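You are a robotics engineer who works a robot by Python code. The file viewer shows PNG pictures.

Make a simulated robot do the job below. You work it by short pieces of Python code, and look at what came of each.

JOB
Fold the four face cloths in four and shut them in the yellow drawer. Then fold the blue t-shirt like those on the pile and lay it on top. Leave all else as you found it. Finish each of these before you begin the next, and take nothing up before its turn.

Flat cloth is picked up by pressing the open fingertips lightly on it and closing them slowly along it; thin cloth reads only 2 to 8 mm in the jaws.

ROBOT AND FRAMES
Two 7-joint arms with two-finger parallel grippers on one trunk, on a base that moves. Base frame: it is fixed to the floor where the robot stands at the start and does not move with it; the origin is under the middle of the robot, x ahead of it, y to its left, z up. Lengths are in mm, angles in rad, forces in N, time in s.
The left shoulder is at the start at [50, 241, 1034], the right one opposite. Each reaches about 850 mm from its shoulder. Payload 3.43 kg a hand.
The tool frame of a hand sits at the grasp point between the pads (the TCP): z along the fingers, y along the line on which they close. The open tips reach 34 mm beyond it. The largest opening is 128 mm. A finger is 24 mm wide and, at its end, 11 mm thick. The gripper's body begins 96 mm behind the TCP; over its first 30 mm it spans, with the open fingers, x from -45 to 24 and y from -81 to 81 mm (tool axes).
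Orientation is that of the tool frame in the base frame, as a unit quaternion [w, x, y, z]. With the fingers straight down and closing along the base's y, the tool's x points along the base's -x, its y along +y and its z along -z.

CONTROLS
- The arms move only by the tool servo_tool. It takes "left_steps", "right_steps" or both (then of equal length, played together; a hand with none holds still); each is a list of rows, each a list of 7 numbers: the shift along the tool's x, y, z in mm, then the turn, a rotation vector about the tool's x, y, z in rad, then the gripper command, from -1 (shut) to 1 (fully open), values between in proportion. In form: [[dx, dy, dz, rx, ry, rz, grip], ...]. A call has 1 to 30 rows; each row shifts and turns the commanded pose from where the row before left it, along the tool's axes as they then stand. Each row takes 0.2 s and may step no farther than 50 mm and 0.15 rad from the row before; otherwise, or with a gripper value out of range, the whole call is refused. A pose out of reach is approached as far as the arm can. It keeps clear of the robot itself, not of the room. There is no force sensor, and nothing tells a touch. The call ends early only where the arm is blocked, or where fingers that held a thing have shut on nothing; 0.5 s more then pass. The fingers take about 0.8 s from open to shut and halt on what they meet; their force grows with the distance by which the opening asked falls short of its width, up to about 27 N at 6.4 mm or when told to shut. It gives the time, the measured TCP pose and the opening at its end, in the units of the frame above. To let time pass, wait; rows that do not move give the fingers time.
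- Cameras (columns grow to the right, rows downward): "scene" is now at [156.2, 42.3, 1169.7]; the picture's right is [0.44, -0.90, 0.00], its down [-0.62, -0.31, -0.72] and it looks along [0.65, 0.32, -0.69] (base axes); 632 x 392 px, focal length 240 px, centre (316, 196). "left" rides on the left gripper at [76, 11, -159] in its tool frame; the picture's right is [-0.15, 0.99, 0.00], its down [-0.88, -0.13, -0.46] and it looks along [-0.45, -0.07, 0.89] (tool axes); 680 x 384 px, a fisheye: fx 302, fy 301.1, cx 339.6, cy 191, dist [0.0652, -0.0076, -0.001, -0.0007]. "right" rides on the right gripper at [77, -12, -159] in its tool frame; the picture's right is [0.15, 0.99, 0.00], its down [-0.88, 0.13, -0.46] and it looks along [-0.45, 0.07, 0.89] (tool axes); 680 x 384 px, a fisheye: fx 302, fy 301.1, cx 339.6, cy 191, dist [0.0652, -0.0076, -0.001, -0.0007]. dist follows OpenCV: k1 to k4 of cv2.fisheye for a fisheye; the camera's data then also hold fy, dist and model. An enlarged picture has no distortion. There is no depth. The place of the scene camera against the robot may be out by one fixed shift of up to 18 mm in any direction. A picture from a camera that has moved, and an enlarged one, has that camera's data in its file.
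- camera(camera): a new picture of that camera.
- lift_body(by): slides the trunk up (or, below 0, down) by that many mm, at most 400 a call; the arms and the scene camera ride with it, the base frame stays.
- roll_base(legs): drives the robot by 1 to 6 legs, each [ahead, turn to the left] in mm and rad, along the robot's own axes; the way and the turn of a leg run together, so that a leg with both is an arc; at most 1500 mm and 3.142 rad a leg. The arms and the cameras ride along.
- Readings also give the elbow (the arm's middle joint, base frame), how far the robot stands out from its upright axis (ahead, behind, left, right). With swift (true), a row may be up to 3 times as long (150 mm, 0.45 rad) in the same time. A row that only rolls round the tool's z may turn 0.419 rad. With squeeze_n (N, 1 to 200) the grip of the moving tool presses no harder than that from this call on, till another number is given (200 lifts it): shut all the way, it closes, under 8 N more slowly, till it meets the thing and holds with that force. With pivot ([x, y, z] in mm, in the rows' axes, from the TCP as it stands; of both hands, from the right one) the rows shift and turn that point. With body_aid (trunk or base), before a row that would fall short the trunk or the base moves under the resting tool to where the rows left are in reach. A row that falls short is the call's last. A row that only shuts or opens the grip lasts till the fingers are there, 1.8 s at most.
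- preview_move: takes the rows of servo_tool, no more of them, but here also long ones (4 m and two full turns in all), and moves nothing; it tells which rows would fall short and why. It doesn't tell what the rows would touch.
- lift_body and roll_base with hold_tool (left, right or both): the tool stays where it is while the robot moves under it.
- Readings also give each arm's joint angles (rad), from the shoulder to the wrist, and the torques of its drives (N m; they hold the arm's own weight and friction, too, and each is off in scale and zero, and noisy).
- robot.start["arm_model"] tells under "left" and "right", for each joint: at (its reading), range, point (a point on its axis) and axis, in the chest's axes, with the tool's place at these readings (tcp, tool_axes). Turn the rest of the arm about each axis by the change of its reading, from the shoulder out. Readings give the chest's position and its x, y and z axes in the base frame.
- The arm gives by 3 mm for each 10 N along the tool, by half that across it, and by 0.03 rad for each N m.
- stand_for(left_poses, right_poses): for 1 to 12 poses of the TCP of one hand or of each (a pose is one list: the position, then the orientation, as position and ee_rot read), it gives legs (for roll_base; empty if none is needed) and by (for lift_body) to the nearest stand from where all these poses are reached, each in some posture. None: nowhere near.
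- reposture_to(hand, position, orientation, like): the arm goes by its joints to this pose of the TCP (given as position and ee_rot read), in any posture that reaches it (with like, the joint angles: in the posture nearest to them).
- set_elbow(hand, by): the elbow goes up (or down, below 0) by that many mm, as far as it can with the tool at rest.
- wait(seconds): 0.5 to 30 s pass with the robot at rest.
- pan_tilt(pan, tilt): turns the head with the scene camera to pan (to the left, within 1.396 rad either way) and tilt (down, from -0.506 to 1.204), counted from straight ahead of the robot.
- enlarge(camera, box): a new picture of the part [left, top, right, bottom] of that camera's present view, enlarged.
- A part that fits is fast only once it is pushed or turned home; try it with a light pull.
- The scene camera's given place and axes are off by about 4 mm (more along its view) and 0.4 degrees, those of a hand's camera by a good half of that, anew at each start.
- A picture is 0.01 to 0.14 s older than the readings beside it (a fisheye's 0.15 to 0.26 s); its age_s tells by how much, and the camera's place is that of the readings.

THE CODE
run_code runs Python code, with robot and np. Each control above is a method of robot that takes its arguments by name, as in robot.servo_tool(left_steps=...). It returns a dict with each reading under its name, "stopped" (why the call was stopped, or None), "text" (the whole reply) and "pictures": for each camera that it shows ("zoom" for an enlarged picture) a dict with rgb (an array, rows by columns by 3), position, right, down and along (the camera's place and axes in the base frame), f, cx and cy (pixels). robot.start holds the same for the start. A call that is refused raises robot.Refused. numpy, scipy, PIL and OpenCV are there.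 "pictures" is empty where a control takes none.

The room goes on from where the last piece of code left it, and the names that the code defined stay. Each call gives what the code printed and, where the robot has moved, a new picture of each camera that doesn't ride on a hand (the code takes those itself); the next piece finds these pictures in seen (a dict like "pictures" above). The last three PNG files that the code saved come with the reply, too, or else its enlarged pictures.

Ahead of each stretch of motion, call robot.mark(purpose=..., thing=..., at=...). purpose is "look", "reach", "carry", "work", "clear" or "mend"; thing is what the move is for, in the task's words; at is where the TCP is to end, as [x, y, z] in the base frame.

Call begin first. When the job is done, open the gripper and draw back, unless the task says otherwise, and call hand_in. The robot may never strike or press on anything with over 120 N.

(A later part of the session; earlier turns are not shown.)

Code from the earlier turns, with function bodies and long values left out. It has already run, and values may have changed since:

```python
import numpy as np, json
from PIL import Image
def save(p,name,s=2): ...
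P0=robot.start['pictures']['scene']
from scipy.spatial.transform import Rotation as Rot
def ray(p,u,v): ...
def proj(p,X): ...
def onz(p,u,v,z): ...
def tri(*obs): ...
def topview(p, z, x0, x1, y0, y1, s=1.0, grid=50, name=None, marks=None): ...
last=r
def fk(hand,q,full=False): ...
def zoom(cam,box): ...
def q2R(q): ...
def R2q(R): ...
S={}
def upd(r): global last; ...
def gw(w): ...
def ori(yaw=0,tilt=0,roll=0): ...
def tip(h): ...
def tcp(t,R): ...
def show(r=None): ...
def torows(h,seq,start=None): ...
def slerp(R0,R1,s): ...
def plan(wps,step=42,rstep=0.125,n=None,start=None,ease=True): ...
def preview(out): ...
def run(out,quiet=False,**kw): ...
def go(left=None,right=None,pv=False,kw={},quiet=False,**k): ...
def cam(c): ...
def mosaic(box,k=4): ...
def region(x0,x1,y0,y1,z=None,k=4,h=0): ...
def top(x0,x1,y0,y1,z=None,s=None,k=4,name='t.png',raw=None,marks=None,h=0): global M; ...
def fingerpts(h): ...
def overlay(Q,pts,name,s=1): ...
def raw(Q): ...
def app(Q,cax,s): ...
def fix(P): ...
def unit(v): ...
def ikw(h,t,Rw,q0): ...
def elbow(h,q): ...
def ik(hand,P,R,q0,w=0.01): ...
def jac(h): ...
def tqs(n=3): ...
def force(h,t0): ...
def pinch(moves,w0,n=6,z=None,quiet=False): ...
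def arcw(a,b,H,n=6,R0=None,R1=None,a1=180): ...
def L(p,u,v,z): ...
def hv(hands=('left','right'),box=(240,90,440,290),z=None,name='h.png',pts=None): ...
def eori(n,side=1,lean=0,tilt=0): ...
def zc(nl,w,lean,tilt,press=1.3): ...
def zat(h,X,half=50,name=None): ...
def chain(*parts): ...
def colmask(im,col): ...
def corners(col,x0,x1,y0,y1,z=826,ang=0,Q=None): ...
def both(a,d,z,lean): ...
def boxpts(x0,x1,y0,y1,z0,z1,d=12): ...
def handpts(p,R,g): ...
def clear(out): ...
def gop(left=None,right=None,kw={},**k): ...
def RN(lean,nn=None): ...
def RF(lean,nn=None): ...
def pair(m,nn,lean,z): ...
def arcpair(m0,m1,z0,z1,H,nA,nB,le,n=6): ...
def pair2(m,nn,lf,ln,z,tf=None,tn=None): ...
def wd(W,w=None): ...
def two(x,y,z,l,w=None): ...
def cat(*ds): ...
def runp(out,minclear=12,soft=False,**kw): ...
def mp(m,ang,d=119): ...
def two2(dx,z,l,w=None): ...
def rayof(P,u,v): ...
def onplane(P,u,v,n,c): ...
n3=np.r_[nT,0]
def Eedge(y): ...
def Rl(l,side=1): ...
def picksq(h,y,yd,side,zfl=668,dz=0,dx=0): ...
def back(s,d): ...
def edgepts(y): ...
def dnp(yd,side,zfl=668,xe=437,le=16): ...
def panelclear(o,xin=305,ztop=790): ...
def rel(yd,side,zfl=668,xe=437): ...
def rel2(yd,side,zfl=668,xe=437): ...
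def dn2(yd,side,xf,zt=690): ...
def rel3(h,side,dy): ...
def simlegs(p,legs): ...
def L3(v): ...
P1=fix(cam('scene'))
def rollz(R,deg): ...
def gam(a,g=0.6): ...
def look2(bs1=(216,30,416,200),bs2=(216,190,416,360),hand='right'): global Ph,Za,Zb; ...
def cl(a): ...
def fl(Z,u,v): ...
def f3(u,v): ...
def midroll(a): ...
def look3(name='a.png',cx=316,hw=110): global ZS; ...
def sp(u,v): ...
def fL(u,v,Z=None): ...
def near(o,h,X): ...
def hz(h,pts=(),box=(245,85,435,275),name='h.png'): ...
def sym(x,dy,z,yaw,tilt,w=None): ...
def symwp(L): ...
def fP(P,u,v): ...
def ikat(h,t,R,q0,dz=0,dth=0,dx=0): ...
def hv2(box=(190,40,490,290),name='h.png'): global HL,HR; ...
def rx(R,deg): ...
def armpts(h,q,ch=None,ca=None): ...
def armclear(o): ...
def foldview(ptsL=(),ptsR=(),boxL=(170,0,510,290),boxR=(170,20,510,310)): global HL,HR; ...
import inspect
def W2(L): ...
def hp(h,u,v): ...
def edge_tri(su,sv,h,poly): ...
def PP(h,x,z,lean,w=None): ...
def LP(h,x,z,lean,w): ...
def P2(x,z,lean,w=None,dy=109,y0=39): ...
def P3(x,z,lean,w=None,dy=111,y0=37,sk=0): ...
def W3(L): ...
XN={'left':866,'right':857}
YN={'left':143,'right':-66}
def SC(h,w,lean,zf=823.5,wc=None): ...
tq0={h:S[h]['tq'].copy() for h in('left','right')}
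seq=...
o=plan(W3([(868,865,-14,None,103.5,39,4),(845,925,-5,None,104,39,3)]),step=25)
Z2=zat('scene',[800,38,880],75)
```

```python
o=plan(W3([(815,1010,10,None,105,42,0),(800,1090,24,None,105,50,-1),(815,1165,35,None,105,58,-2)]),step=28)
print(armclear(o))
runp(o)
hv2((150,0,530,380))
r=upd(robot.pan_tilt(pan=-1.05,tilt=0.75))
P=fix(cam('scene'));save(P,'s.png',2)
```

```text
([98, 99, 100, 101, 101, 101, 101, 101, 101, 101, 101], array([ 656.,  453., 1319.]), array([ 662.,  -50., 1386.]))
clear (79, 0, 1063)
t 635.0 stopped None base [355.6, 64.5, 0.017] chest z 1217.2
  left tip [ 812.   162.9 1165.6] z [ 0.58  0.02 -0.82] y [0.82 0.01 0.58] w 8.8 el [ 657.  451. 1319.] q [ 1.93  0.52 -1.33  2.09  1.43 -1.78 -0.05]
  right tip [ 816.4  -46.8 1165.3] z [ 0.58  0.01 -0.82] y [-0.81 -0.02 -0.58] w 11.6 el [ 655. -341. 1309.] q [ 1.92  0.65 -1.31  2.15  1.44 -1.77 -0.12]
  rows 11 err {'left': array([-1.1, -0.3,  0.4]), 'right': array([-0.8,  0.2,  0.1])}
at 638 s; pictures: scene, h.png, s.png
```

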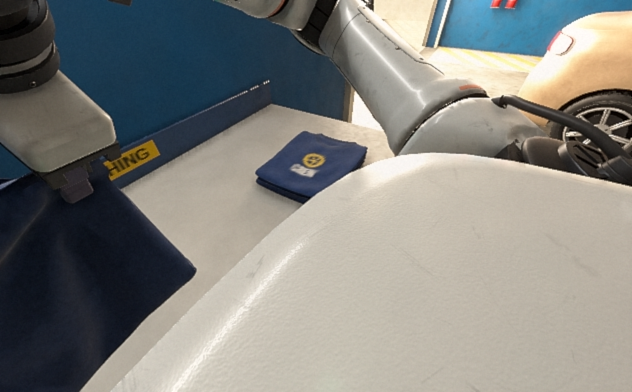

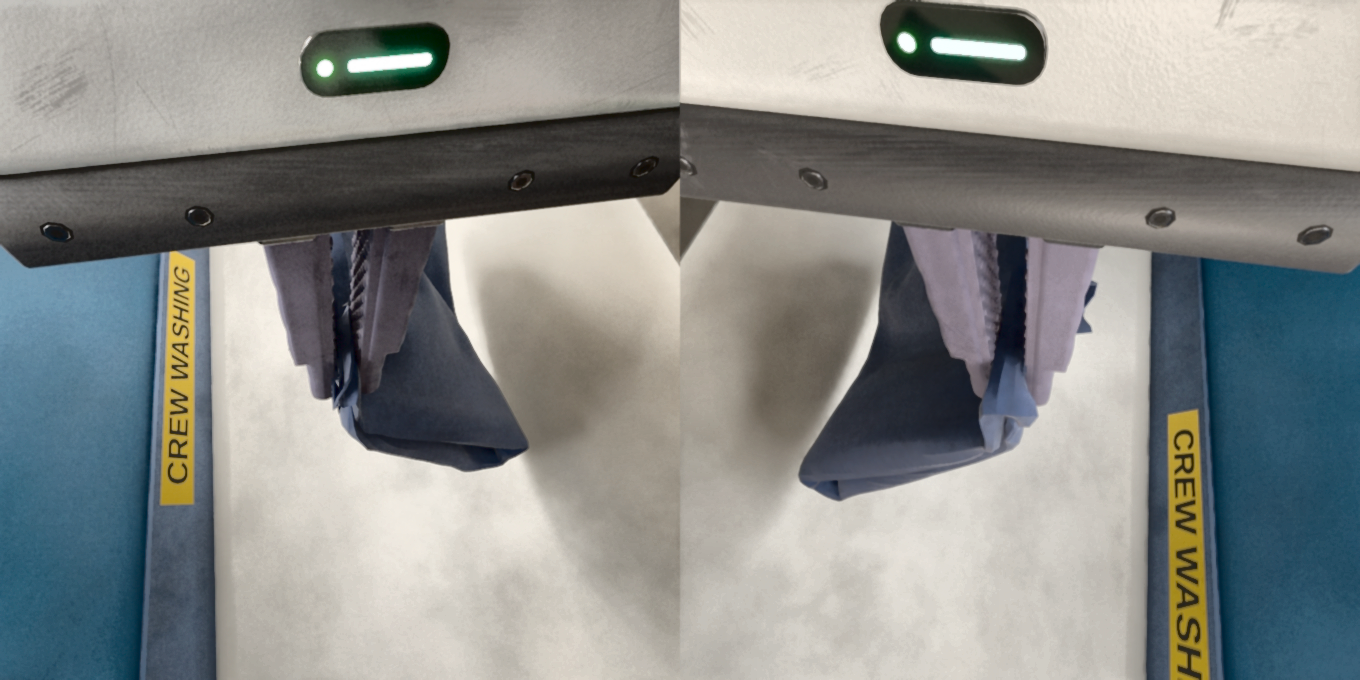

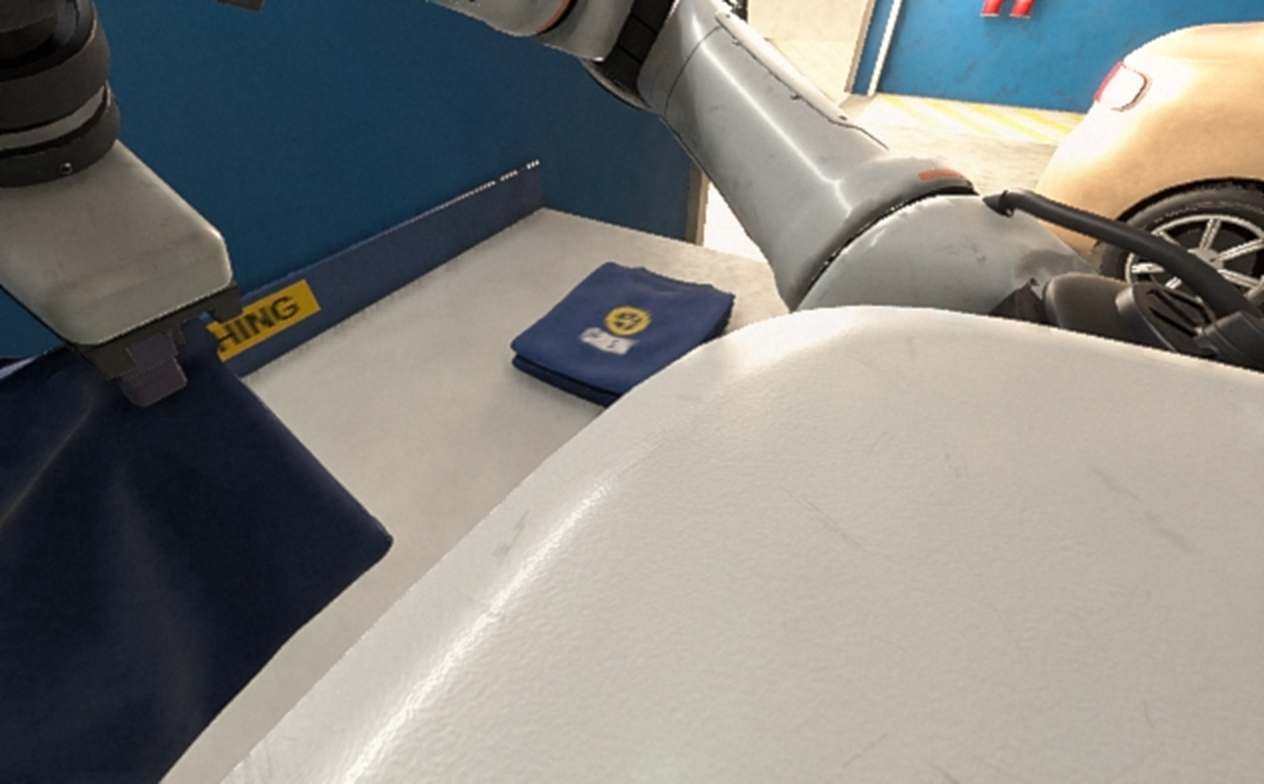

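```python
print('car wheel centre',onz(P,600,136,320).round(),'bumper',onz(P,520,92,450).round(),onz(P,545,125,300).round())
print('table far right corner',onz(P,271,104,822.5).round(),'table end',onz(P,385,131,822.5).round())
o_,d_=ray(P,352,105);print('wall end',(o_+d_*(1340-o_[0])/d_[0]).round())
Zp4=zat('scene',[830,-600,870],42)
topview(Zp4,870,640,1040,-850,-370,2.4,name='t.png')
im=np.array(Image.open('t.png').convert('RGB')); Image.fromarray(cl(np.ascontiguousarray(gam(im)))).save('t.png')
print('crease corners',onz(P,392/2,541/2,900).round(), tri((P,392/2,541/2),hp('right',800,478)))
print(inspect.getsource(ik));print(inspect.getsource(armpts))
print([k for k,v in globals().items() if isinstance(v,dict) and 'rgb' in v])
```

```text
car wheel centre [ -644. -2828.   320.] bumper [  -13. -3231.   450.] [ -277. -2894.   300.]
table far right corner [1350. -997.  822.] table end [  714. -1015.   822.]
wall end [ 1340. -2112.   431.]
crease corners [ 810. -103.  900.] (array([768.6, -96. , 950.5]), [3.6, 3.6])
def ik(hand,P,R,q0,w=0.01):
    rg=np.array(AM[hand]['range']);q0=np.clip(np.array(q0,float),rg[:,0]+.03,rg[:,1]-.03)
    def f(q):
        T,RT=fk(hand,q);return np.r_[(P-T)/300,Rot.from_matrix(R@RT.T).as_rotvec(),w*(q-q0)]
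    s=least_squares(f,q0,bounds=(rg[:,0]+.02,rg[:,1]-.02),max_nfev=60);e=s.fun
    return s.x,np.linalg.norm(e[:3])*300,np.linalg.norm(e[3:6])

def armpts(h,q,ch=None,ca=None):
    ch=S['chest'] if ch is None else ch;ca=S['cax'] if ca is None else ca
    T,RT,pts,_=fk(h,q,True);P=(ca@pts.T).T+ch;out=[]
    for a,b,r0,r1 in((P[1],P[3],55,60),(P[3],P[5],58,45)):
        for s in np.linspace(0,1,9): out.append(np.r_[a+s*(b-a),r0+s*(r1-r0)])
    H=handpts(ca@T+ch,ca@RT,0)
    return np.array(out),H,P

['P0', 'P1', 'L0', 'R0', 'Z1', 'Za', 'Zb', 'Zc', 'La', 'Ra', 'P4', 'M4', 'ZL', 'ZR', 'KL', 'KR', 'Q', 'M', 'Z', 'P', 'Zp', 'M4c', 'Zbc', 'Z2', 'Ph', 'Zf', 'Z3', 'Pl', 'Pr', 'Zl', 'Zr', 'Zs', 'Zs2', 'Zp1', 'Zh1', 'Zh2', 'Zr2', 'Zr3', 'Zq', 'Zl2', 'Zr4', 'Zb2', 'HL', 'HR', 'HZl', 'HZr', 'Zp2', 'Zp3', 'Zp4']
at 638 s; pictures: t.png
```

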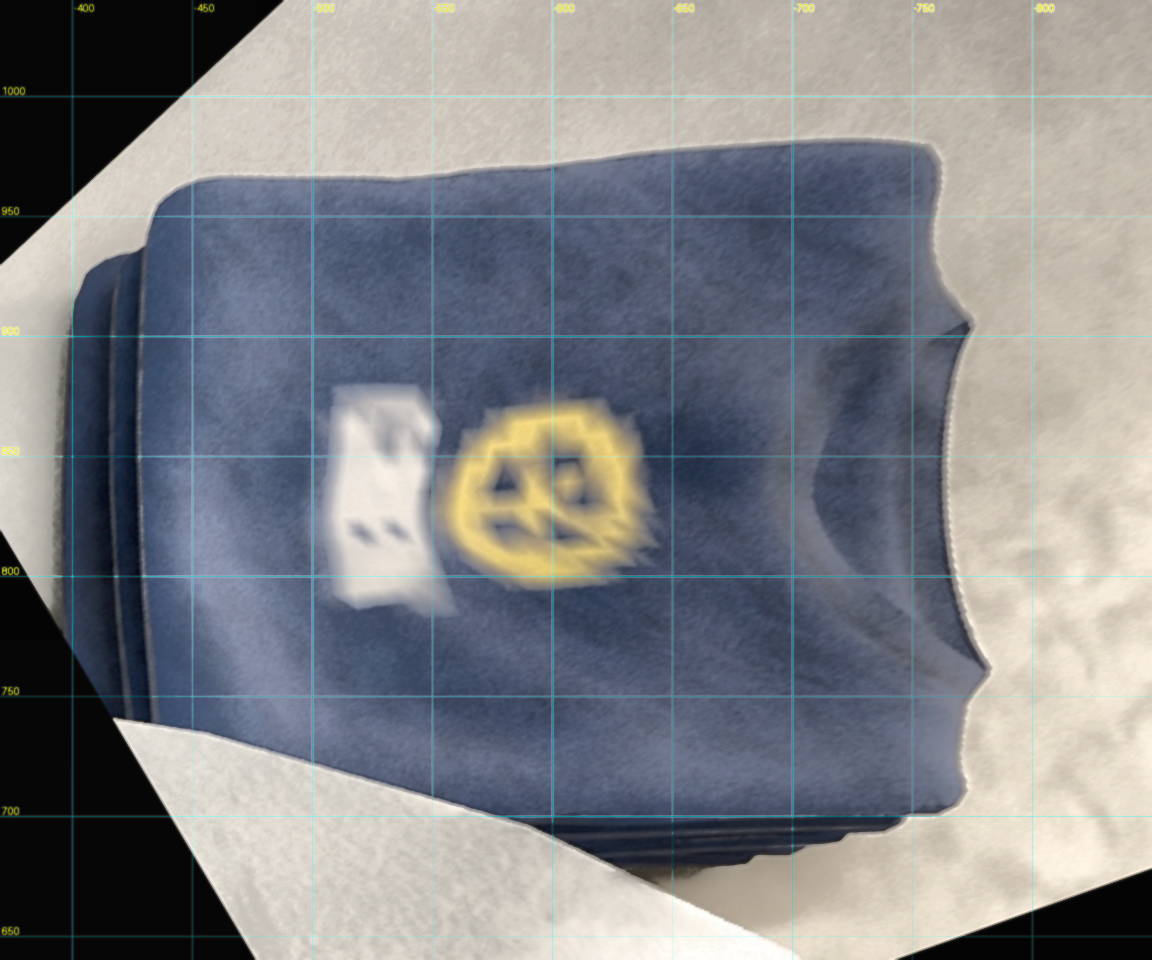

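```python
def frame(b,dz=0):
    b0=np.array([S['base'][0],S['base'][1],0.]);Rz=Rot.from_euler('z',b[2]-S['base'][2]).as_matrix()
    return np.array([b[0],b[1],0.])+Rz@(S['chest']-b0)+[0,0,dz],Rz@S['cax']
aP=np.radians(92);nP=np.array([np.cos(aP),np.sin(aP),0]);C0=np.array([830,-440,0.])
def LAY(s,z,lean,w=None,yaw=92,half=105,tilt=0,c=None):
    """s: distance of the grip line from the crease's place toward the collar"""
    a=np.radians(yaw);n=np.array([np.cos(a),np.sin(a),0]);l=np.array([-n[1],n[0],0])
    c=(C0-s*nP if c is None else np.array([c[0],c[1],0.]))+[0,0,z]
    return (c+half*l,eori(n,1,lean,tilt),w),(c-half*l,eori(n,-1,lean,tilt),w)
def armgap(q,ch,ca):
    (a,Ha,Pa),(b,Hb,Pb)=armpts('left',q['left'],ch,ca),armpts('right',q['right'],ch,ca)
    d1=(np.linalg.norm(a[:,None,:3]-b[None,:,:3],axis=2)-a[:,3,None]-b[None,:,3]).min()
    d2=(np.linalg.norm(a[:,None,:3]-Hb[None],axis=2)-a[:,3,None]).min();d3=(np.linalg.norm(b[:,None,:3]-Ha[None],axis=2)-b[:,3,None]).min()
    return min(d1,d2,d3),Pa,Pb
def trial(b,path,dz=0,verbose=False):
    ch,ca=frame(b,dz);q={h:S[h]['q'].copy() for h in('left','right')}
    th=np.degrees(b[2]);c0=np.array(b[:2])+458*np.array([np.cos(b[2]),np.sin(b[2])]);c1=(C0-path[0][0]*nP)[:2]
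    pre=[LAY(0,1165,35,yaw=th+(92-th)*t,c=c0+(c1-c0)*t) for t in(0.25,0.5,0.75)]
    worst=0;gap=1e9
    for k,ps in enumerate(pre+[LAY(*p) for p in path]):
        for h,p in zip(('left','right'),ps):
            q[h],e,er=ik(h,ca.T@(tcp(p[0],p[1])-ch),ca.T@p[1],q[h]);worst=max(worst,e+300*er)
        g,Pa,Pb=armgap(q,ch,ca);gap=min(gap,g)
        if verbose: print(k,q['left'].round(2),q['right'].round(2),round(worst,1),round(g),'el',Pa[3].round(),Pb[3].round(),'wr',(ca.T@(Pa[5]-ch)).round(),(ca.T@(Pb[5]-ch)).round())
    return round(worst),round(gap)
path=[(-15,1160,38),(60,1050,40),(170,950,45),(258,893,55),(330,925,55)]
import time;t0=time.time()
for b in [(370,-650,0),(370,-650,20),(370,-800,20),(370,-800,35),(350,-950,35),(350,-950,50),(370,-1100,45),(370,-1100,60),(450,-1200,55),(560,-1270,65),(700,-1300,78),(835,-1300,90)]:
    print(b,trial((b[0],b[1],np.radians(b[2])),path),round(time.time()-t0))
```

```text
(370, -650, 0) (208, 4) 0
(370, -650, 20) (329, 66) 1
(370, -800, 20) (171, 29) 1
(370, -800, 35) (252, 79) 1
(350, -950, 35) (109, 38) 2
(350, -950, 50) (186, 49) 2
(370, -1100, 45) (166, 29) 3
(370, -1100, 60) (95, 62) 3
(450, -1200, 55) (204, 52) 4
(560, -1270, 65) (264, 85) 4
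(700, -1300, 78) (347, 94) 5
(835, -1300, 90) (93, 101) 5
at 638 s; pictures: none, as the robot has not moved
```

```python
for b in [(370,-800,20),(350,-950,35),(835,-1300,90)]:
    print(b);print(trial((b[0],b[1],np.radians(b[2])),path,verbose=True))
```

```text
(370, -800, 20)
0 [ 1.96  0.57 -1.36  2.1   1.46 -1.92  0.19] [ 1.84  0.54 -1.32  1.9   1.39 -1.57 -0.51] 0.0 101 el [ 515. -327. 1324.] [  797. -1050.  1296.] wr [305.  97. 169.] [ 369. -103.  169.]
1 [ 2.04  0.54 -1.48  2.03  1.54 -1.99  0.44] [ 1.77  0.39 -1.3   1.58  1.43 -1.4  -0.98] 0.1 101 el [ 512. -335. 1344.] [  803. -1003.  1282.] wr [323.  88. 169.] [445. -83. 169.]
2 [ 2.15  0.49 -1.67  1.9   1.64 -1.99  0.65] [ 1.74  0.13 -1.24  1.08  1.54 -1.34 -1.54] 0.1 100 el [ 510. -351. 1371.] [ 793. -923. 1274.] wr [359.  79. 169.] [529. -45. 169.]
3 [ 2.22  0.39 -1.86  1.72  1.72 -1.99  0.82] [ 1.81 -0.33 -1.11  0.14  1.67 -1.33 -2.33] 18.7 29 el [ 522. -379. 1390.] [ 718. -800. 1293.] wr [409.  66. 156.] [594.  -6. 150.]
4 [ 2.02  0.15 -1.92  1.75  1.69 -1.88  1.14] [ 1.46  0.14 -1.18  0.97  1.59 -1.19 -2.08] 18.7 65 el [ 586. -430. 1346.] [ 798. -925. 1191.] wr [384. -13.  40.] [583. -78.  40.]
5 [ 1.78 -0.28 -2.02  1.46  1.66 -1.87  1.32] [ 1.16  0.53 -1.15  1.35  1.62 -1.02 -2.2 ] 18.7 60 el [ 638. -552. 1270.] [  789. -1051.  1115.] wr [ 344. -134.  -76.] [ 543. -199.  -76.]
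6 [ 1.48 -0.38 -1.97  1.31  1.39 -1.99  1.36] [ 0.84  0.75 -0.97  1.4   1.85 -0.9  -2.62] 97.6 96 el [ 640. -582. 1184.] [  742. -1130.  1067.] wr [ 312. -171. -141.] [ 506. -312. -169.]
7 [ 1.54 -0.38 -1.85  1.37  1.44 -1.99  1.39] [ 0.81  0.94 -0.89  1.49  1.97 -0.99 -2.68] 171.1 125 el [ 642. -582. 1204.] [  724. -1180.  1091.] wr [ 298. -181.  -91.] [ 484. -380. -137.]
(171, 29)
(350, -950, 35)
0 [ 1.93  0.56 -1.38  1.99  1.38 -1.84  0.03] [ 1.84  0.53 -1.34  1.82  1.36 -1.56 -0.53] 0.0 101 el [ 373. -455. 1316.] [  826. -1078.  1296.] wr [342.  99. 169.] [ 393. -105.  169.]
1 [ 1.93  0.51 -1.45  1.81  1.33 -1.9   0.12] [ 1.78  0.36 -1.33  1.39  1.39 -1.39 -1.01] 0.1 101 el [ 388. -463. 1317.] [  817. -1024.  1284.] wr [390.  92. 169.] [490. -93. 169.]
2 [ 1.92  0.42 -1.51  1.56  1.28 -1.94  0.18] [ 1.77 -0.   -1.25  0.62  1.5  -1.31 -1.68] 0.3 94 el [ 412. -477. 1319.] [ 764. -926. 1286.] wr [451.  84. 169.] [592. -71. 169.]
3 [ 1.9   0.27 -1.59  1.23  1.2  -1.96  0.22] [ 1.77 -0.23 -1.15  0.13  1.6  -1.15 -2.21] 86.3 50 el [ 449. -505. 1316.] [ 714. -876. 1283.] wr [516.  68. 156.] [621. -64. 130.]
4 [ 1.72  0.18 -1.65  1.43  1.15 -1.95  0.56] [ 1.59 -0.11 -1.14  0.21  1.62 -1.15 -2.33] 86.3 38 el [ 479. -517. 1262.] [ 748. -897. 1232.] wr [471.  -0.  40.] [ 647. -116.   40.]
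5 [ 1.53 -0.12 -1.77  1.36  1.07 -1.99  0.84] [ 1.21  0.49 -1.16  1.16  1.54 -0.94 -2.08] 86.3 73 el [ 532. -593. 1200.] [  822. -1070.  1126.] wr [ 401. -107.  -76.] [ 577. -222.  -76.]
6 [ 1.39 -0.38 -1.94  1.18  1.02 -1.99  0.98] [ 0.88  0.76 -1.01  1.37  1.74 -0.73 -2.4 ] 86.3 91 el [ 551. -672. 1160.] [  799. -1173.  1074.] wr [ 336. -174. -159.] [ 512. -321. -169.]
7 [ 1.5  -0.38 -1.87  1.33  1.14 -1.99  1.07] [ 0.82  0.98 -0.93  1.54  1.85 -0.77 -2.43] 109.5 137 el [ 555. -670. 1190.] [  789. -1238.  1099.] wr [ 304. -180. -111.] [ 472. -381. -137.]
(109, 38)
(835, -1300, 90)
0 [ 1.87  0.51 -1.4   1.76  1.31 -1.64 -0.35] [ 1.87  0.53 -1.39  1.77  1.31 -1.64 -0.37] 0.0 101 el [ 456. -986. 1304.] [1213. -985. 1301.] wr [407. 101. 169.] [ 408. -109.  169.]
1 [ 1.84  0.35 -1.44  1.3   1.26 -1.5  -0.62] [ 1.83  0.37 -1.43  1.3   1.26 -1.49 -0.67] 0.1 101 el [ 502. -966. 1299.] [1166. -964. 1297.] wr [511. 101. 169.] [ 513. -109.  169.]
2 [ 1.83 -0.03 -1.43  0.42  1.28 -1.32 -1.09] [ 1.83 -0.04 -1.41  0.37  1.29 -1.3  -1.17] 0.6 102 el [ 619. -953. 1300.] [1041. -952. 1299.] wr [614. 100. 169.] [ 618. -110.  169.]
3 [ 1.77 -0.14 -1.42  0.13  1.26 -1.04 -1.24] [ 1.77 -0.12 -1.38  0.13  1.27 -1.02 -1.32] 93.0 135 el [ 653. -954. 1282.] [1014. -951. 1281.] wr [635. 117. 127.] [ 637. -127.  125.]
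4 [ 1.62  0.06 -1.52  0.62  1.14 -1.08 -0.88] [ 1.61  0.07 -1.48  0.59  1.16 -1.05 -1.01] 93.0 101 el [ 592. -941. 1235.] [1074. -939. 1232.] wr [624.  97.  40.] [ 630. -113.   40.]
5 [ 1.42  0.41 -1.6   1.48  0.68 -1.18 -0.27] [ 1.38  0.47 -1.53  1.49  0.69 -1.13 -0.39] 93.0 101 el [ 484. -963. 1173.] [1194. -968. 1164.] wr [497.  93. -76.] [ 503. -117.  -76.]
6 [ 1.21  0.51 -1.71  1.85  0.19 -1.34  0.09] [ 1.14  0.6  -1.62  1.87  0.16 -1.24 -0.03] 93.0 101 el [ 457. -990. 1117.] [ 1232. -1006.  1106.] wr [ 378.   89. -169.] [ 385. -121. -169.]
7 [ 1.22  0.55 -1.71  2.14  0.19 -1.59  0.14] [ 1.14  0.68 -1.63  2.17  0.15 -1.46  0.01] 93.0 101 el [ 446. -995. 1120.] [ 1252. -1018.  1110.] wr [ 306.   87. -137.] [ 313. -123. -137.]
(93, 101)
at 638 s; pictures: none, as the robot has not moved
```

```python
def tabdist(b):
    dx=max(0,617-b[0]);dy=max(0,-1012-b[1]);return np.hypot(dx,dy)
def legclear(b,leg=(660,-925)):
    c,s=np.cos(b[2]),np.sin(b[2]);res=[]
    for x in np.linspace(leg[0],1280,14):
        d=np.array([x,leg[1]])-b[:2];a=abs(c*d[0]+s*d[1]);l=abs(-s*d[0]+c*d[1]);res.append(np.hypot(max(0,a-280),max(0,l-270))-25)
    return round(min(res))
res=[]
for name,path in dict(A=[(-35,1130,60),(60,1045,52),(170,950,45),(258,895,40),(310,935,40)]).items():
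  for bx,by in [(330,-850),(330,-950),(330,-1050),(330,-1150),(400,-1150),(400,-1220),(480,-1220),(480,-1280),(580,-1280),(680,-1280),(760,-1265)]:
    for th in (15,30,45,60,75,88):
        b=np.array([bx,by,np.radians(th)])
        if legclear(b)<10 or tabdist(b)<230: continue
        res.append((trial(b,path),bx,by,th,legclear(b),round(tabdist(b))))
for r_ in sorted(res)[:14]:print(r_)
print(P0['position'],P1['position'],P0['along'],P1['along'])
Image.fromarray(np.vstack([gam(P0['rgb']),gam(P1['rgb'])])).resize((1264,1568),Image.LANCZOS).save('a.png')
```

```text
((0, 101), 760, -1265, 88, 31, 253)
((49, 101), 680, -1280, 88, 49, 268)
((112, 101), 580, -1280, 88, 53, 271)
((125, 51), 330, -1150, 60, 55, 318)
((126, 0), 330, -1050, 45, 17, 290)
((142, 37), 400, -1220, 60, 80, 301)
((143, 28), 400, -1150, 45, 38, 257)
((145, -37), 330, -950, 15, 20, 287)
((160, -7), 330, -1050, 30, 43, 290)
((173, 78), 480, -1280, 60, 92, 301)
((174, 82), 580, -1280, 60, 42, 271)
((180, 66), 480, -1220, 45, 31, 249)
((183, 13), 330, -1150, 45, 87, 318)
((184, 54), 480, -1220, 60, 40, 249)
[ 156.2   42.3 1169.7] [ 545.84639131   59.07189499 1390.55427248] [ 0.6465  0.3177 -0.6936] [ 0.95363561  0.07701791 -0.29110208]
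at 638 s; pictures: a.png
```

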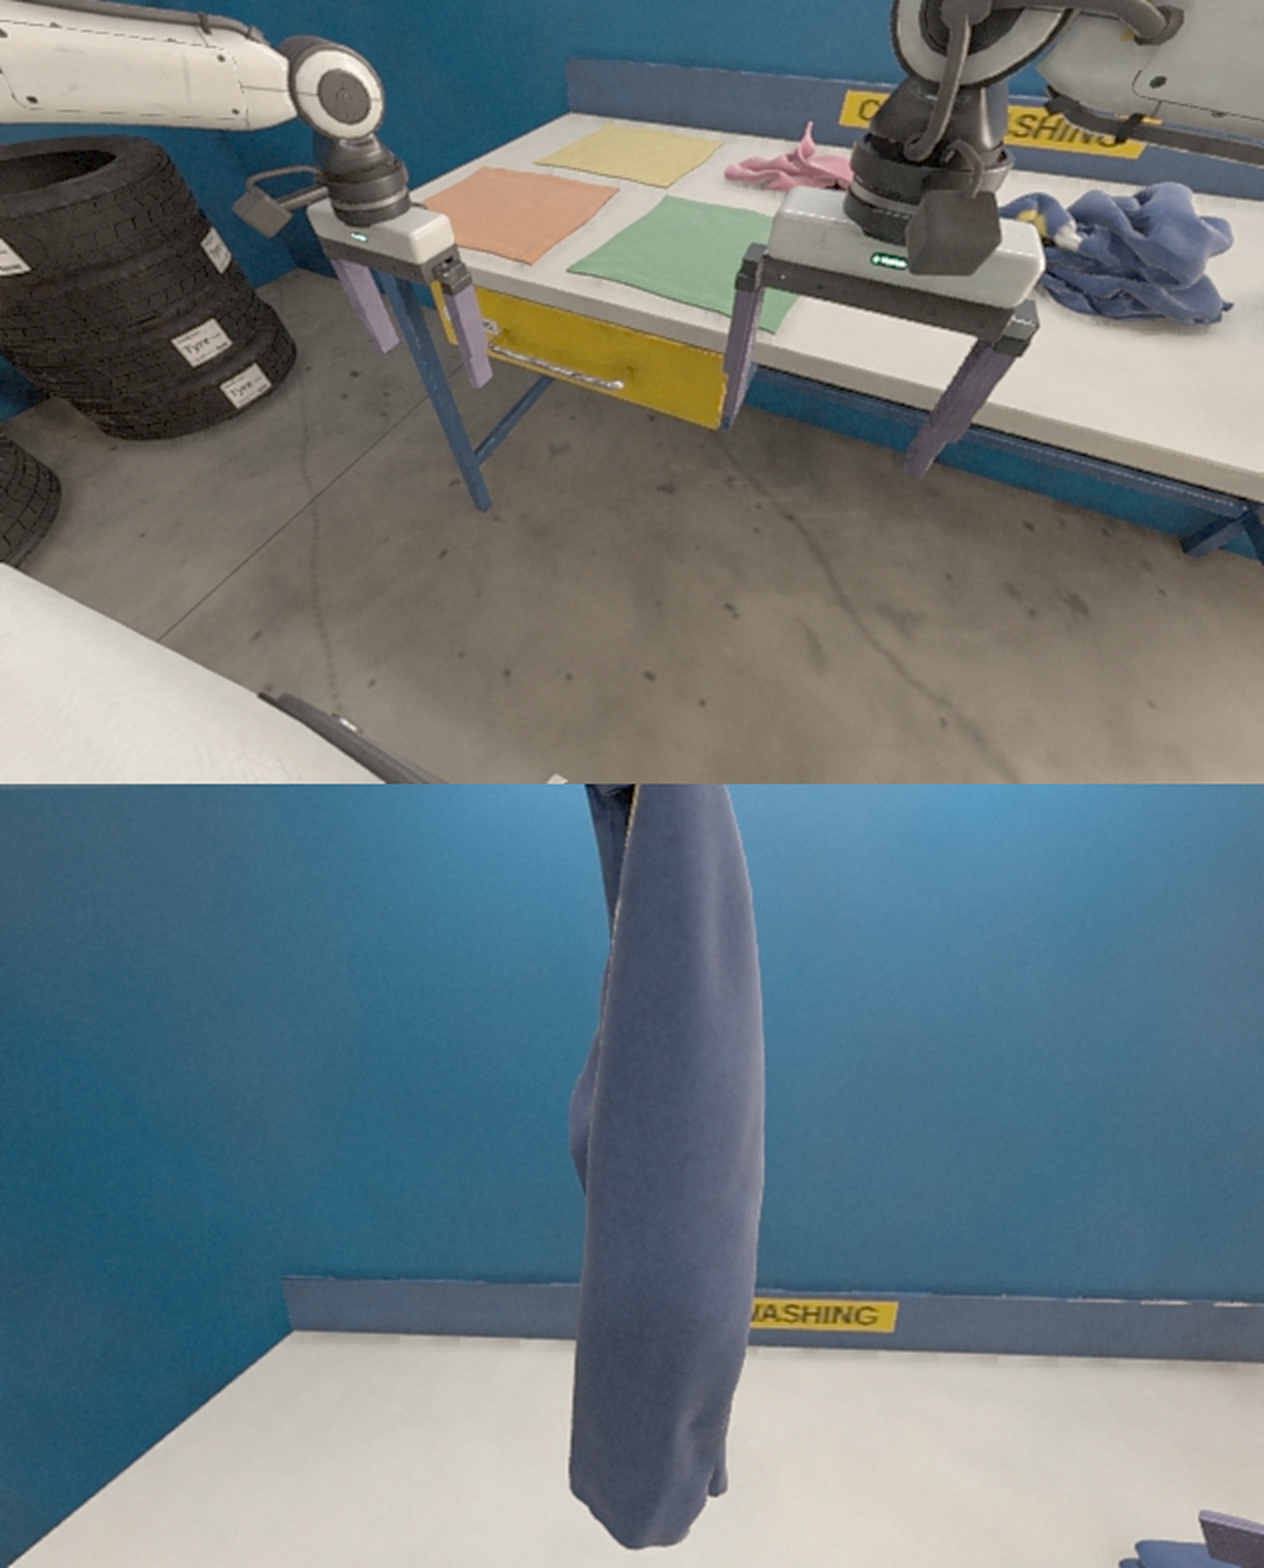

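```python
def LAY2(s,z,ll,lr,tl=0,tr=0,w=None,yaw=92,half=105,c=None):
    a=np.radians(yaw);n=np.array([np.cos(a),np.sin(a),0]);l=np.array([-n[1],n[0],0])
    c=(C0-s*nP if c is None else np.array([c[0],c[1],0.]))+[0,0,z]
    return (c+half*l,eori(n,1,ll,tl),w),(c-half*l,eori(n,-1,lr,tr),w)
def trial2(b,path,dz=0,verbose=False):
    ch,ca=frame(b,dz);q={h:S[h]['q'].copy() for h in('left','right')}
    th=np.degrees(b[2]);c0=np.array(b[:2])+458*np.array([np.cos(b[2]),np.sin(b[2])]);c1=(C0-path[0][0]*nP)[:2];p0=path[0]
    pre=[LAY2(0,1165,35+(p0[2]-35)*t,35+(p0[3]-35)*t,p0[4]*t,p0[5]*t,yaw=th+(92-th)*t,c=c0+(c1-c0)*t) for t in(0.25,0.5,0.75)]
    worst=0;gap=1e9
    for k,ps in enumerate(pre+[LAY2(*p) for p in path]):
        for h,p in zip(('left','right'),ps):
            q[h],e,er=ik(h,ca.T@(tcp(p[0],p[1])-ch),ca.T@p[1],q[h]);worst=max(worst,e+300*er)
        g,Pa,Pb=armgap(q,ch,ca);gap=min(gap,g)
        if verbose: print(k,q['left'].round(2),q['right'].round(2),round(worst,1),round(g),'el',Pa[3].round(),Pb[3].round(),'wr',(ca.T@(Pa[5]-ch)).round(),(ca.T@(Pb[5]-ch)).round())
    return round(worst),round(gap)
res=[]
for tl in(10,22):
  for le in(20,35):
    path=[(-35,1130,25,35,tl,-tl),(60,1045,22,35,tl,-tl),(170,950,le,35,tl,-tl),(258,895,le,35,tl,-tl),(320,915,le,35,tl,-tl)]
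    for bx,by in [(365,-550),(365,-630),(340,-700),(310,-780)]:
      for th in (-10,0,10,22):
        b=np.array([bx,by,np.radians(th)])
        if legclear(b)<10 : continue
        res.append((trial2(b,path),tl,le,bx,by,th,legclear(b)))
for r_ in sorted(res)[:14]:print(r_)
```

```text
((0, 45), 22, 20, 365, -630, -10, 37)
((15, 73), 22, 20, 340, -700, 0, 15)
((32, 50), 22, 35, 340, -700, 0, 15)
((35, 24), 10, 20, 365, -630, -10, 37)
((47, 56), 22, 35, 310, -780, 10, 15)
((47, 76), 22, 20, 310, -780, 10, 15)
((49, 21), 10, 35, 340, -700, 0, 15)
((49, 51), 10, 20, 340, -700, 0, 15)
((50, -7), 10, 35, 365, -630, -10, 37)
((53, 20), 22, 35, 365, -630, -10, 37)
((65, 11), 10, 20, 365, -550, -10, 65)
((68, 37), 22, 20, 365, -550, -10, 65)
((80, 37), 10, 35, 310, -780, 10, 15)
((80, 57), 10, 20, 310, -780, 10, 15)
at 638 s; pictures: none, as the robot has not moved
```

```python
b0=np.array([S['base'][0],S['base'][1],S['base'][2]])
legs=[[-210,-1.587],[620,0]]
print(simlegs(b0,legs[:1]),simlegs(b0,legs))
robot.mark(purpose='carry',thing='blue t-shirt',at=[737,-700,920])
upd(robot.pan_tilt(pan=0.35,tilt=0.8))
r=upd(robot.roll_base(legs=legs));show(r)
P=fix(cam('scene'));Image.fromarray(gam(P['rgb'])).resize((1264,784),Image.LANCZOS).save('s.png')
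PL=cam('left');PR=cam('right')
Image.fromarray(np.hstack([np.rot90(gam(PL['rgb']),1),np.rot90(gam(PR['rgb']),-1)])).resize((1152,1020),Image.LANCZOS).save('h.png')
```

```text
[221.02548112 196.60064721  -1.57      ] [ 221.51920368 -423.39915621   -1.57      ]
t 647.6 stopped None base [216.0, -427.9, -1.58] chest z 1217.2
  left tip [ 298.8 -883.1 1164.9] z [ 0.   -0.58 -0.82] y [-0.   -0.82  0.58] w 8.7 el [ 592. -736. 1318.] q [ 1.92  0.52 -1.33  2.09  1.42 -1.78 -0.04]
  right tip [  89.7 -881.4 1164.9] z [-0.01 -0.58 -0.82] y [ 0.01  0.82 -0.58] w 11.2 el [-199.  -712.1 1309. ] q [ 1.91  0.65 -1.31  2.15  1.44 -1.77 -0.11]
at 648 s; pictures: scene, s.png, h.png
```

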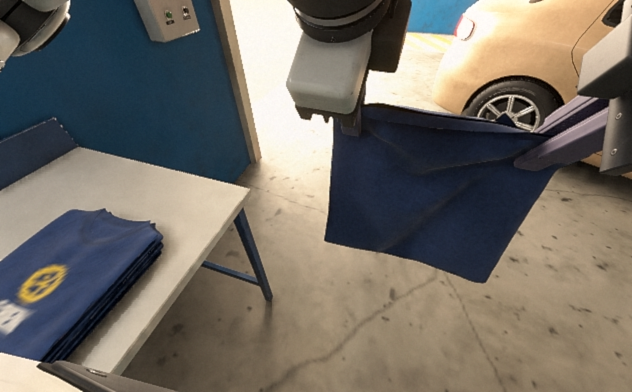

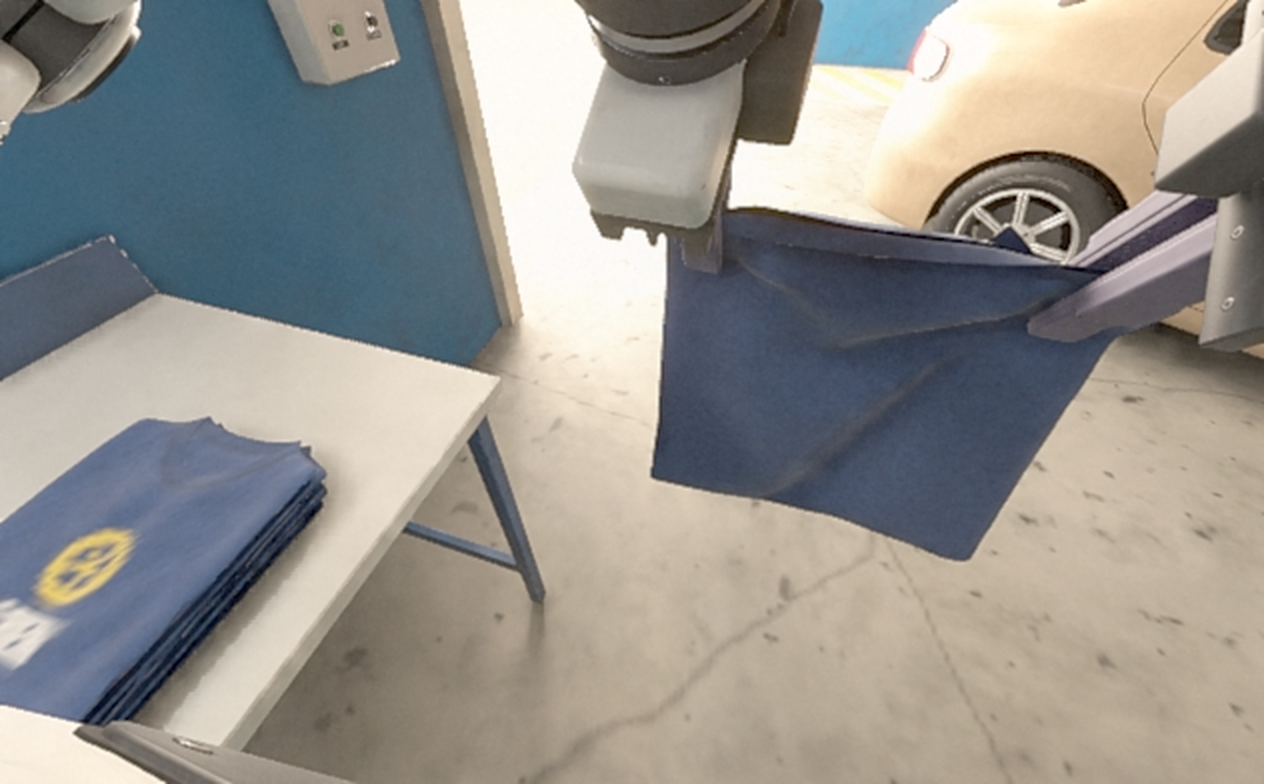

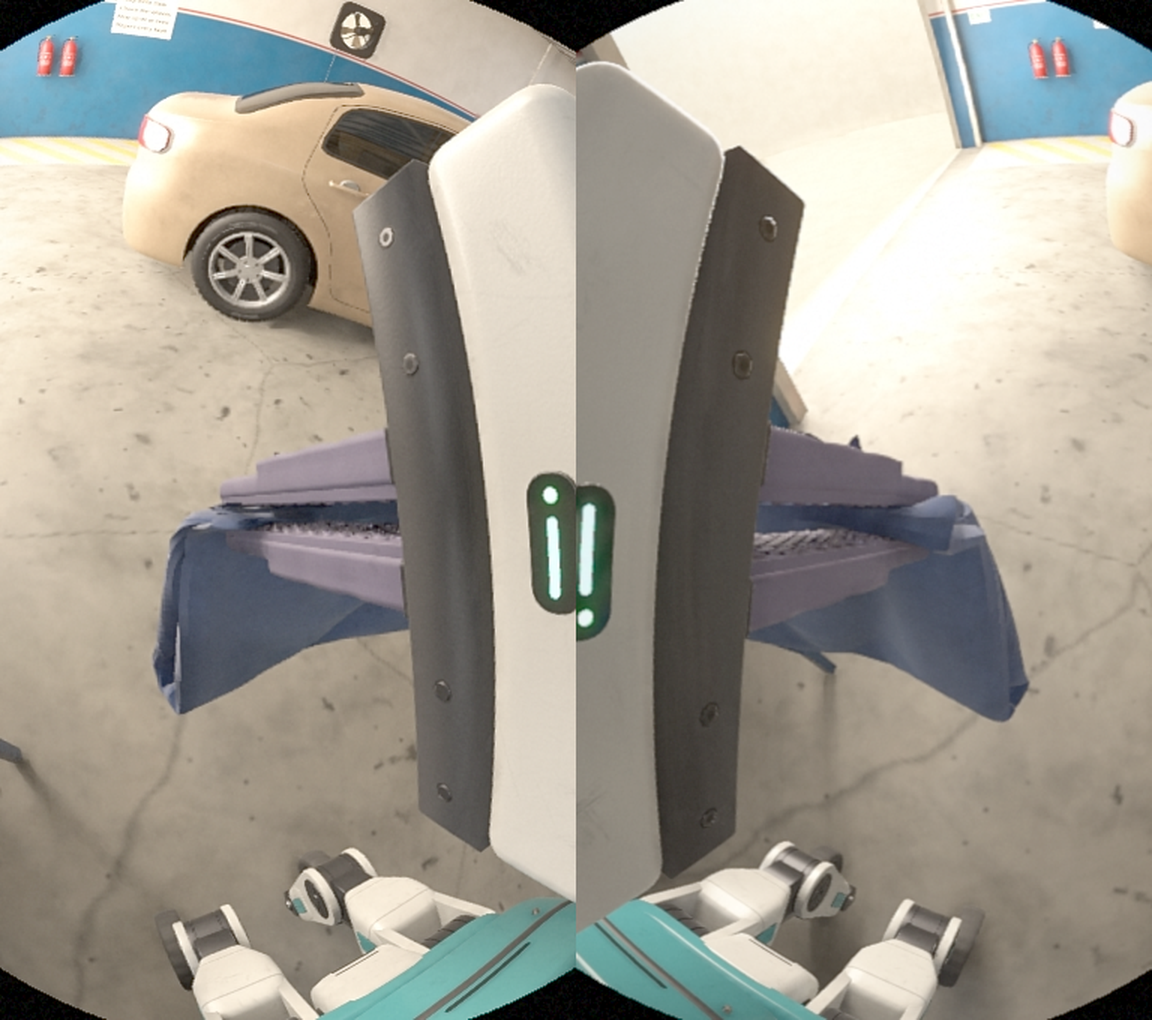

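```python
print('leg foot',onz(P,541/2,601/2,0).round(),'table corner',onz(P,500/2,378/2,822.5).round(),'far corner',onz(P,158/2,293/2,822.5).round())
print('wall foot',onz(P,470/2,365/2,0).round(),onz(P,503/2,327/2,0).round(),'door post',onz(P,521/2,317/2,0).round())
def atx(P,u,v,x):
    o,d=ray(P,u,v);return (o+d*(x-o[0])/d[0]).round()
def aty(P,u,v,y):
    o,d=ray(P,u,v);return (o+d*(y-o[1])/d[1]).round()
print('box at wall',atx(P,302/2,80/2,1375),'box front',[atx(P,u/2,v/2,x) for x in(1375,1290) for u,v in[(330,84),(399,61)]])
yl=onz(P,541/2,601/2,0)[1];print('stretcher',aty(P,510/2,562/2,yl),aty(P,410/2,528/2,yl))
def rl(u,v): return (PL,679-v/1.5,u/1.5)
def rr(u,v): return (PR,v/1.5,383-(u-576)/1.5)
b=np.array([S['base'][0],S['base'][1],0]);Rz=Rot.from_euler('z',-S['base'][2]).as_matrix()
print('wheel fronts',[ (Rz@(onz(*p,z)-b)).round() for z in(80,120) for p in(rl(165,912),rl(355,850),rr(790,843),rr(905,900),rr(975,912),rl(157,940))])
print('left hub',Rz@(tri(rl(228,907),rr(790,843))[0]-b),tri(rl(228,907),rr(790,843))[1])
print('crease corners',tri((P,652/2,477/2),rl(180,713)),tri((P,968/2,560/2),rr(1005,720)))
print(last['stands out'])
```

```text
leg foot [ 662. -968.    0.] table corner [  623. -1007.   822.] far corner [1354. -996.  822.]
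wall foot [ 1380. -1728.     0.] [ 1381. -1996.     0.] door post [ 1341. -2089.     0.]
box at wall [ 1375. -1510.  1058.] box front [array([ 1375., -1580.,  1035.]), array([ 1375., -1831.,  1034.]), array([ 1290., -1504.,  1057.]), array([ 1290., -1736.,  1057.])]
stretcher [ 716. -968.  200.] [1018. -968.  183.]
wheel fronts [array([ 60., 196.,  80.]), array([  13., -320.,   80.]), array([ 23., 312.,  80.]), array([ 18., -33.,  80.]), array([  52., -204.,   80.]), array([ -1., 239.,  80.]), array([ 70., 195., 120.]), array([  24., -305.,  120.]), array([ 34., 296., 120.]), array([ 28., -39., 120.]), array([  62., -204.,  120.]), array([ 10., 237., 120.])]
left hub [160.51882753  96.4814283  608.5       ] [1.6, 1.6]
crease corners (array([ 323.2, -836.7,  938.6]), [1.7, 1.7]) (array([  41.6, -840.7,  939.5]), [4.2, 4.2])
[470.0, 280.0, 440.0, 480.0]
at 648 s; pictures: none, as the robot has not moved
```

```python
WL=zoom('left',[0,60,200,320]);WR=zoom('right',[480,60,680,320])
print(WL['rgb'].shape,WR['rgb'].shape)
A=np.hstack([np.rot90(gam(WL['rgb']),1),np.rot90(gam(WR['rgb']),-1)]);print(A.shape)
Image.fromarray(np.ascontiguousarray(A)).save('h.png')
print(robot.start['text'][:3000] if 'text' in robot.start else robot.start.keys())
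```

```text
(680, 680, 3) (680, 680, 3)
(680, 1360, 3)
t: 0.0
left_position: [424.6, 435.5, 834.0]
left_ee_rot: [0.0, -0.001, 1.0, 0.0]
left_gripper_width: 128.1
left_joint angles: [-0.623, 1.991, 0.478, 1.742, 1.881, -1.339, 0.36]
left_joint torques: [9.61, 7.82, 5.34, -2.02, 0.07, 0.03, 0.12]
left_elbow: [143.0, 520.0, 1133.0]
right_position: [439.7, 26.0, 900.7]
right_ee_rot: [0.0, 0.001, 1.0, 0.0]
right_gripper_width: 128.1
right_joint angles: [1.819, 0.126, -1.557, 1.449, -1.332, 1.642, -1.806]
right_joint torques: [14.11, 1.05, 6.0, -1.95, -0.22, -0.24, -0.03]
right_elbow: [351.0, -260.0, 1110.0]
trunk travel left (down, up): [-205.0, 196.0]
robot x, y, heading: [3.2, -1.3, -0.001]
stands out: [480.0, 280.0, 590.0, 310.0]
chest position: [0.0, -0.0, 1033.8]
chest axes: [[1.0, 0.0, 0.0], [0.0, 1.0, 0.0], [0.0, 0.0, 1.0]]
head pan, tilt: [0.457, 0.766]
at 648 s; pictures: h.png
```

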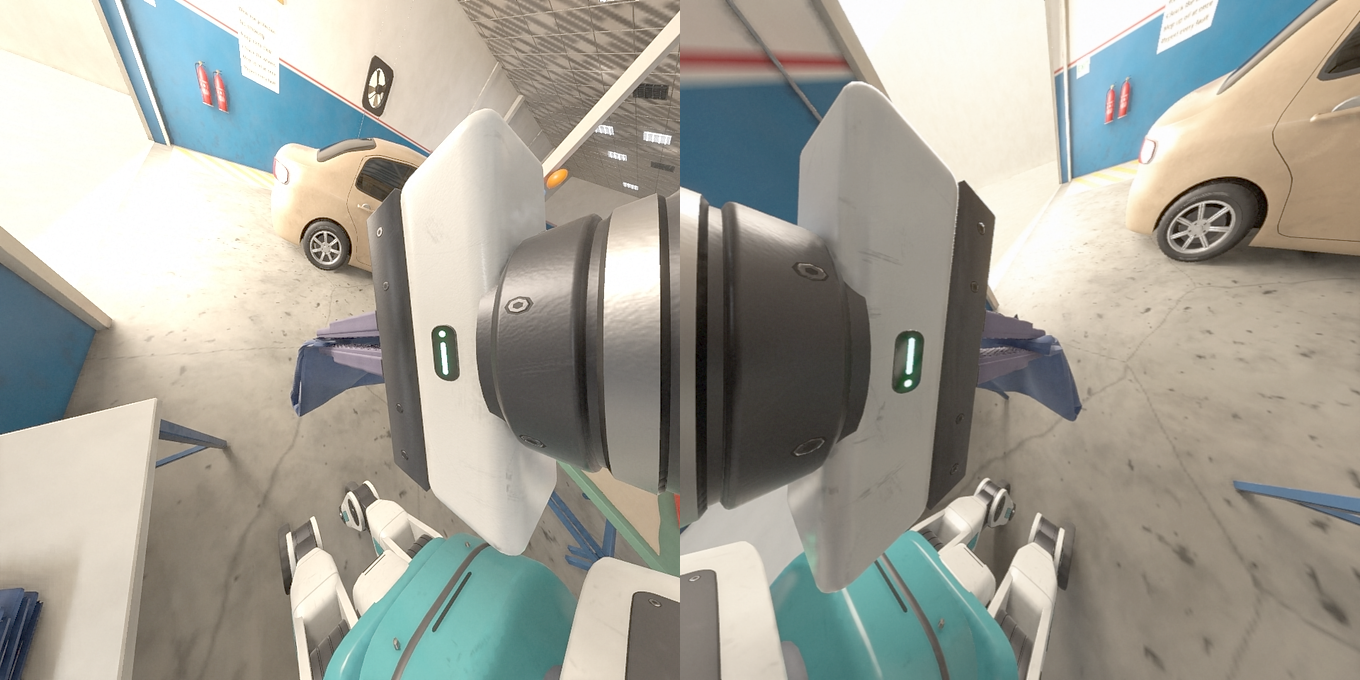

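```python
print('other leg',onz(WR,487,679-(1235-680),0).round())
path=[(-55,1110,62),(20,1060,58),(110,995,55),(200,925,55),(258,893,58),(330,925,55)]
for bb in [(700,-1245,80),(700,-1245,88),(730,-1245,80),(730,-1245,86),(730,-1245,92),(760,-1245,88)]:
    print(bb,trial((bb[0],bb[1],np.radians(bb[2])),path))
b0=np.array(S['base'],float)
A=np.vstack([np.vstack([armpts(h,S[h]['q'])[0],np.c_[armpts(h,S[h]['q'])[1],np.zeros(len(armpts(h,S[h]['q'])[1]))]]) for h in('left','right')])
Aloc=(Rot.from_euler('z',-b0[2]).as_matrix()@(A[:,:3]-[b0[0],b0[1],0]).T).T
def sweep(b0,legs):
    p=b0;box=wall=tab=1e9
    for d,a in legs:
        for t in np.linspace(0,1,25):
            q_=simlegs(p,[[d*t,a*t]]);X=(Rot.from_euler('z',q_[2]).as_matrix()@Aloc.T).T+[q_[0],q_[1],0]
            dx=np.maximum(0,1290-X[:,0]);dy=np.maximum(0,np.maximum(X[:,1]+1500,-1750-X[:,1]))
            box=min(box,(np.hypot(dx,dy)-A[:,3]).min());wall=min(wall,(1375-X[:,0]-A[:,3]).min());tab=min(tab,np.hypot(max(0,621-q_[0]),max(0,-1007-q_[1])))
        p=simlegs(p,[[d,a]])
    return p.round(2),round(box),round(wall),round(tab)
for legs in ([[640,0],[440,1.58],[150,0],[135,1.5]],[[600,0],[500,1.58],[120,0],[120,1.5]],[[560,0],[560,1.58],[85,0],[120,1.5]]):
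    print(legs,sweep(b0,legs))
```

```text
other leg [-682. -936.    0.]
(700, -1245, 80) (417, 94)
(700, -1245, 88) (18, 101)
(730, -1245, 80) (417, 49)
(730, -1245, 86) (1, 101)
(730, -1245, 92) (24, 101)
(760, -1245, 88) (0, 101)
[[640, 0], [440, 1.58], [150, 0], [135, 1.5]] (array([  728.35, -1265.28,     1.5 ]), 56, 97, 258)
[[600, 0], [500, 1.58], [120, 0], [120, 1.5]] (array([  726.72, -1272.9 ,     1.5 ]), 53, 98, 266)
[[560, 0], [560, 1.58], [85, 0], [120, 1.5]] (array([  730.06, -1271.23,     1.5 ]), 51, 94, 264)
at 648 s; pictures: none, as the robot has not moved
```

```python
r=upd(robot.roll_base(legs=[[590,0],[500,1.58],[125,0]]));show(r)
b0=np.array(S['base'],float)
from scipy.optimize import least_squares as lsq
f=lambda v:(simlegs(b0,[[v[0],0],[v[1],v[2]]])-[742,-1250,1.53])*[1,1,500]
v=lsq(f,[10,130,1.5]).x;print(v,sweep(b0,[[v[0],0],[v[1],v[2]]]))
```

```text
t 657.0 stopped None base [657.7, -1329.8, 0.011] chest z 1217.2
  left tip [ 1114.  -1237.8  1165.5] z [ 0.58  0.01 -0.82] y [0.82 0.01 0.58] w 8.5 el [ 962. -948. 1318.] q [ 1.92  0.52 -1.33  2.09  1.43 -1.78 -0.04]
  right tip [ 1116.5 -1447.1  1165.5] z [ 0.58  0.01 -0.82] y [-0.82 -0.01 -0.58] w 11.1 el [  953. -1740.  1308.] q [ 1.91  0.65 -1.3   2.15  1.44 -1.77 -0.12]
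[  2.11015303 126.34142206   1.519     ] (array([  742.  , -1250.  ,     1.53]), 47, 83, 243)
at 657 s; pictures: scene
```

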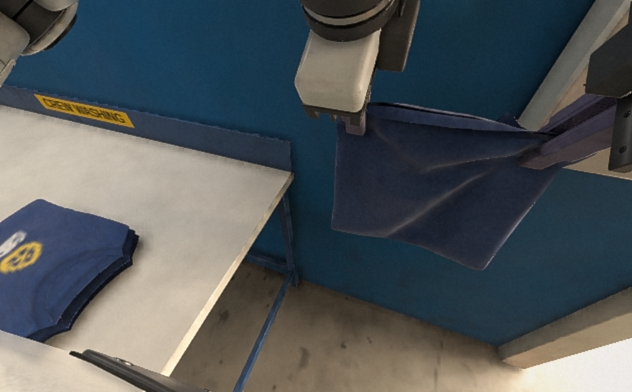

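```python
Pw=fix(cam('scene'))
e1,e2=onz(Pw,290,173,822.5),onz(Pw,161,372,822.5);print('end edge',e1.round(),e2.round(),'wall foot',onz(Pw,400,315,0).round(),onz(Pw,500,347,0).round())
Zx=fix(zoom('scene',[440,0,632,200]));Image.fromarray(gam(Zx['rgb'])).resize((1264,784),Image.LANCZOS).save('a.png')
topview(Pw,870,640,1040,-850,-370,2.0,name='t.png')
PRr=cam('right');PLl=cam('left')
Image.fromarray(np.hstack([np.rot90(gam(PLl['rgb']),1),np.rot90(gam(PRr['rgb']),-1)])).resize((1152,1020),Image.LANCZOS).save('h.png')
```

```text
end edge [1345. -995.  822.] [  780. -1011.   822.] wall foot [ 1365. -1543.     0.] [ 1386. -2010.     0.]
at 660 s; pictures: a.png, t.png, h.png
```

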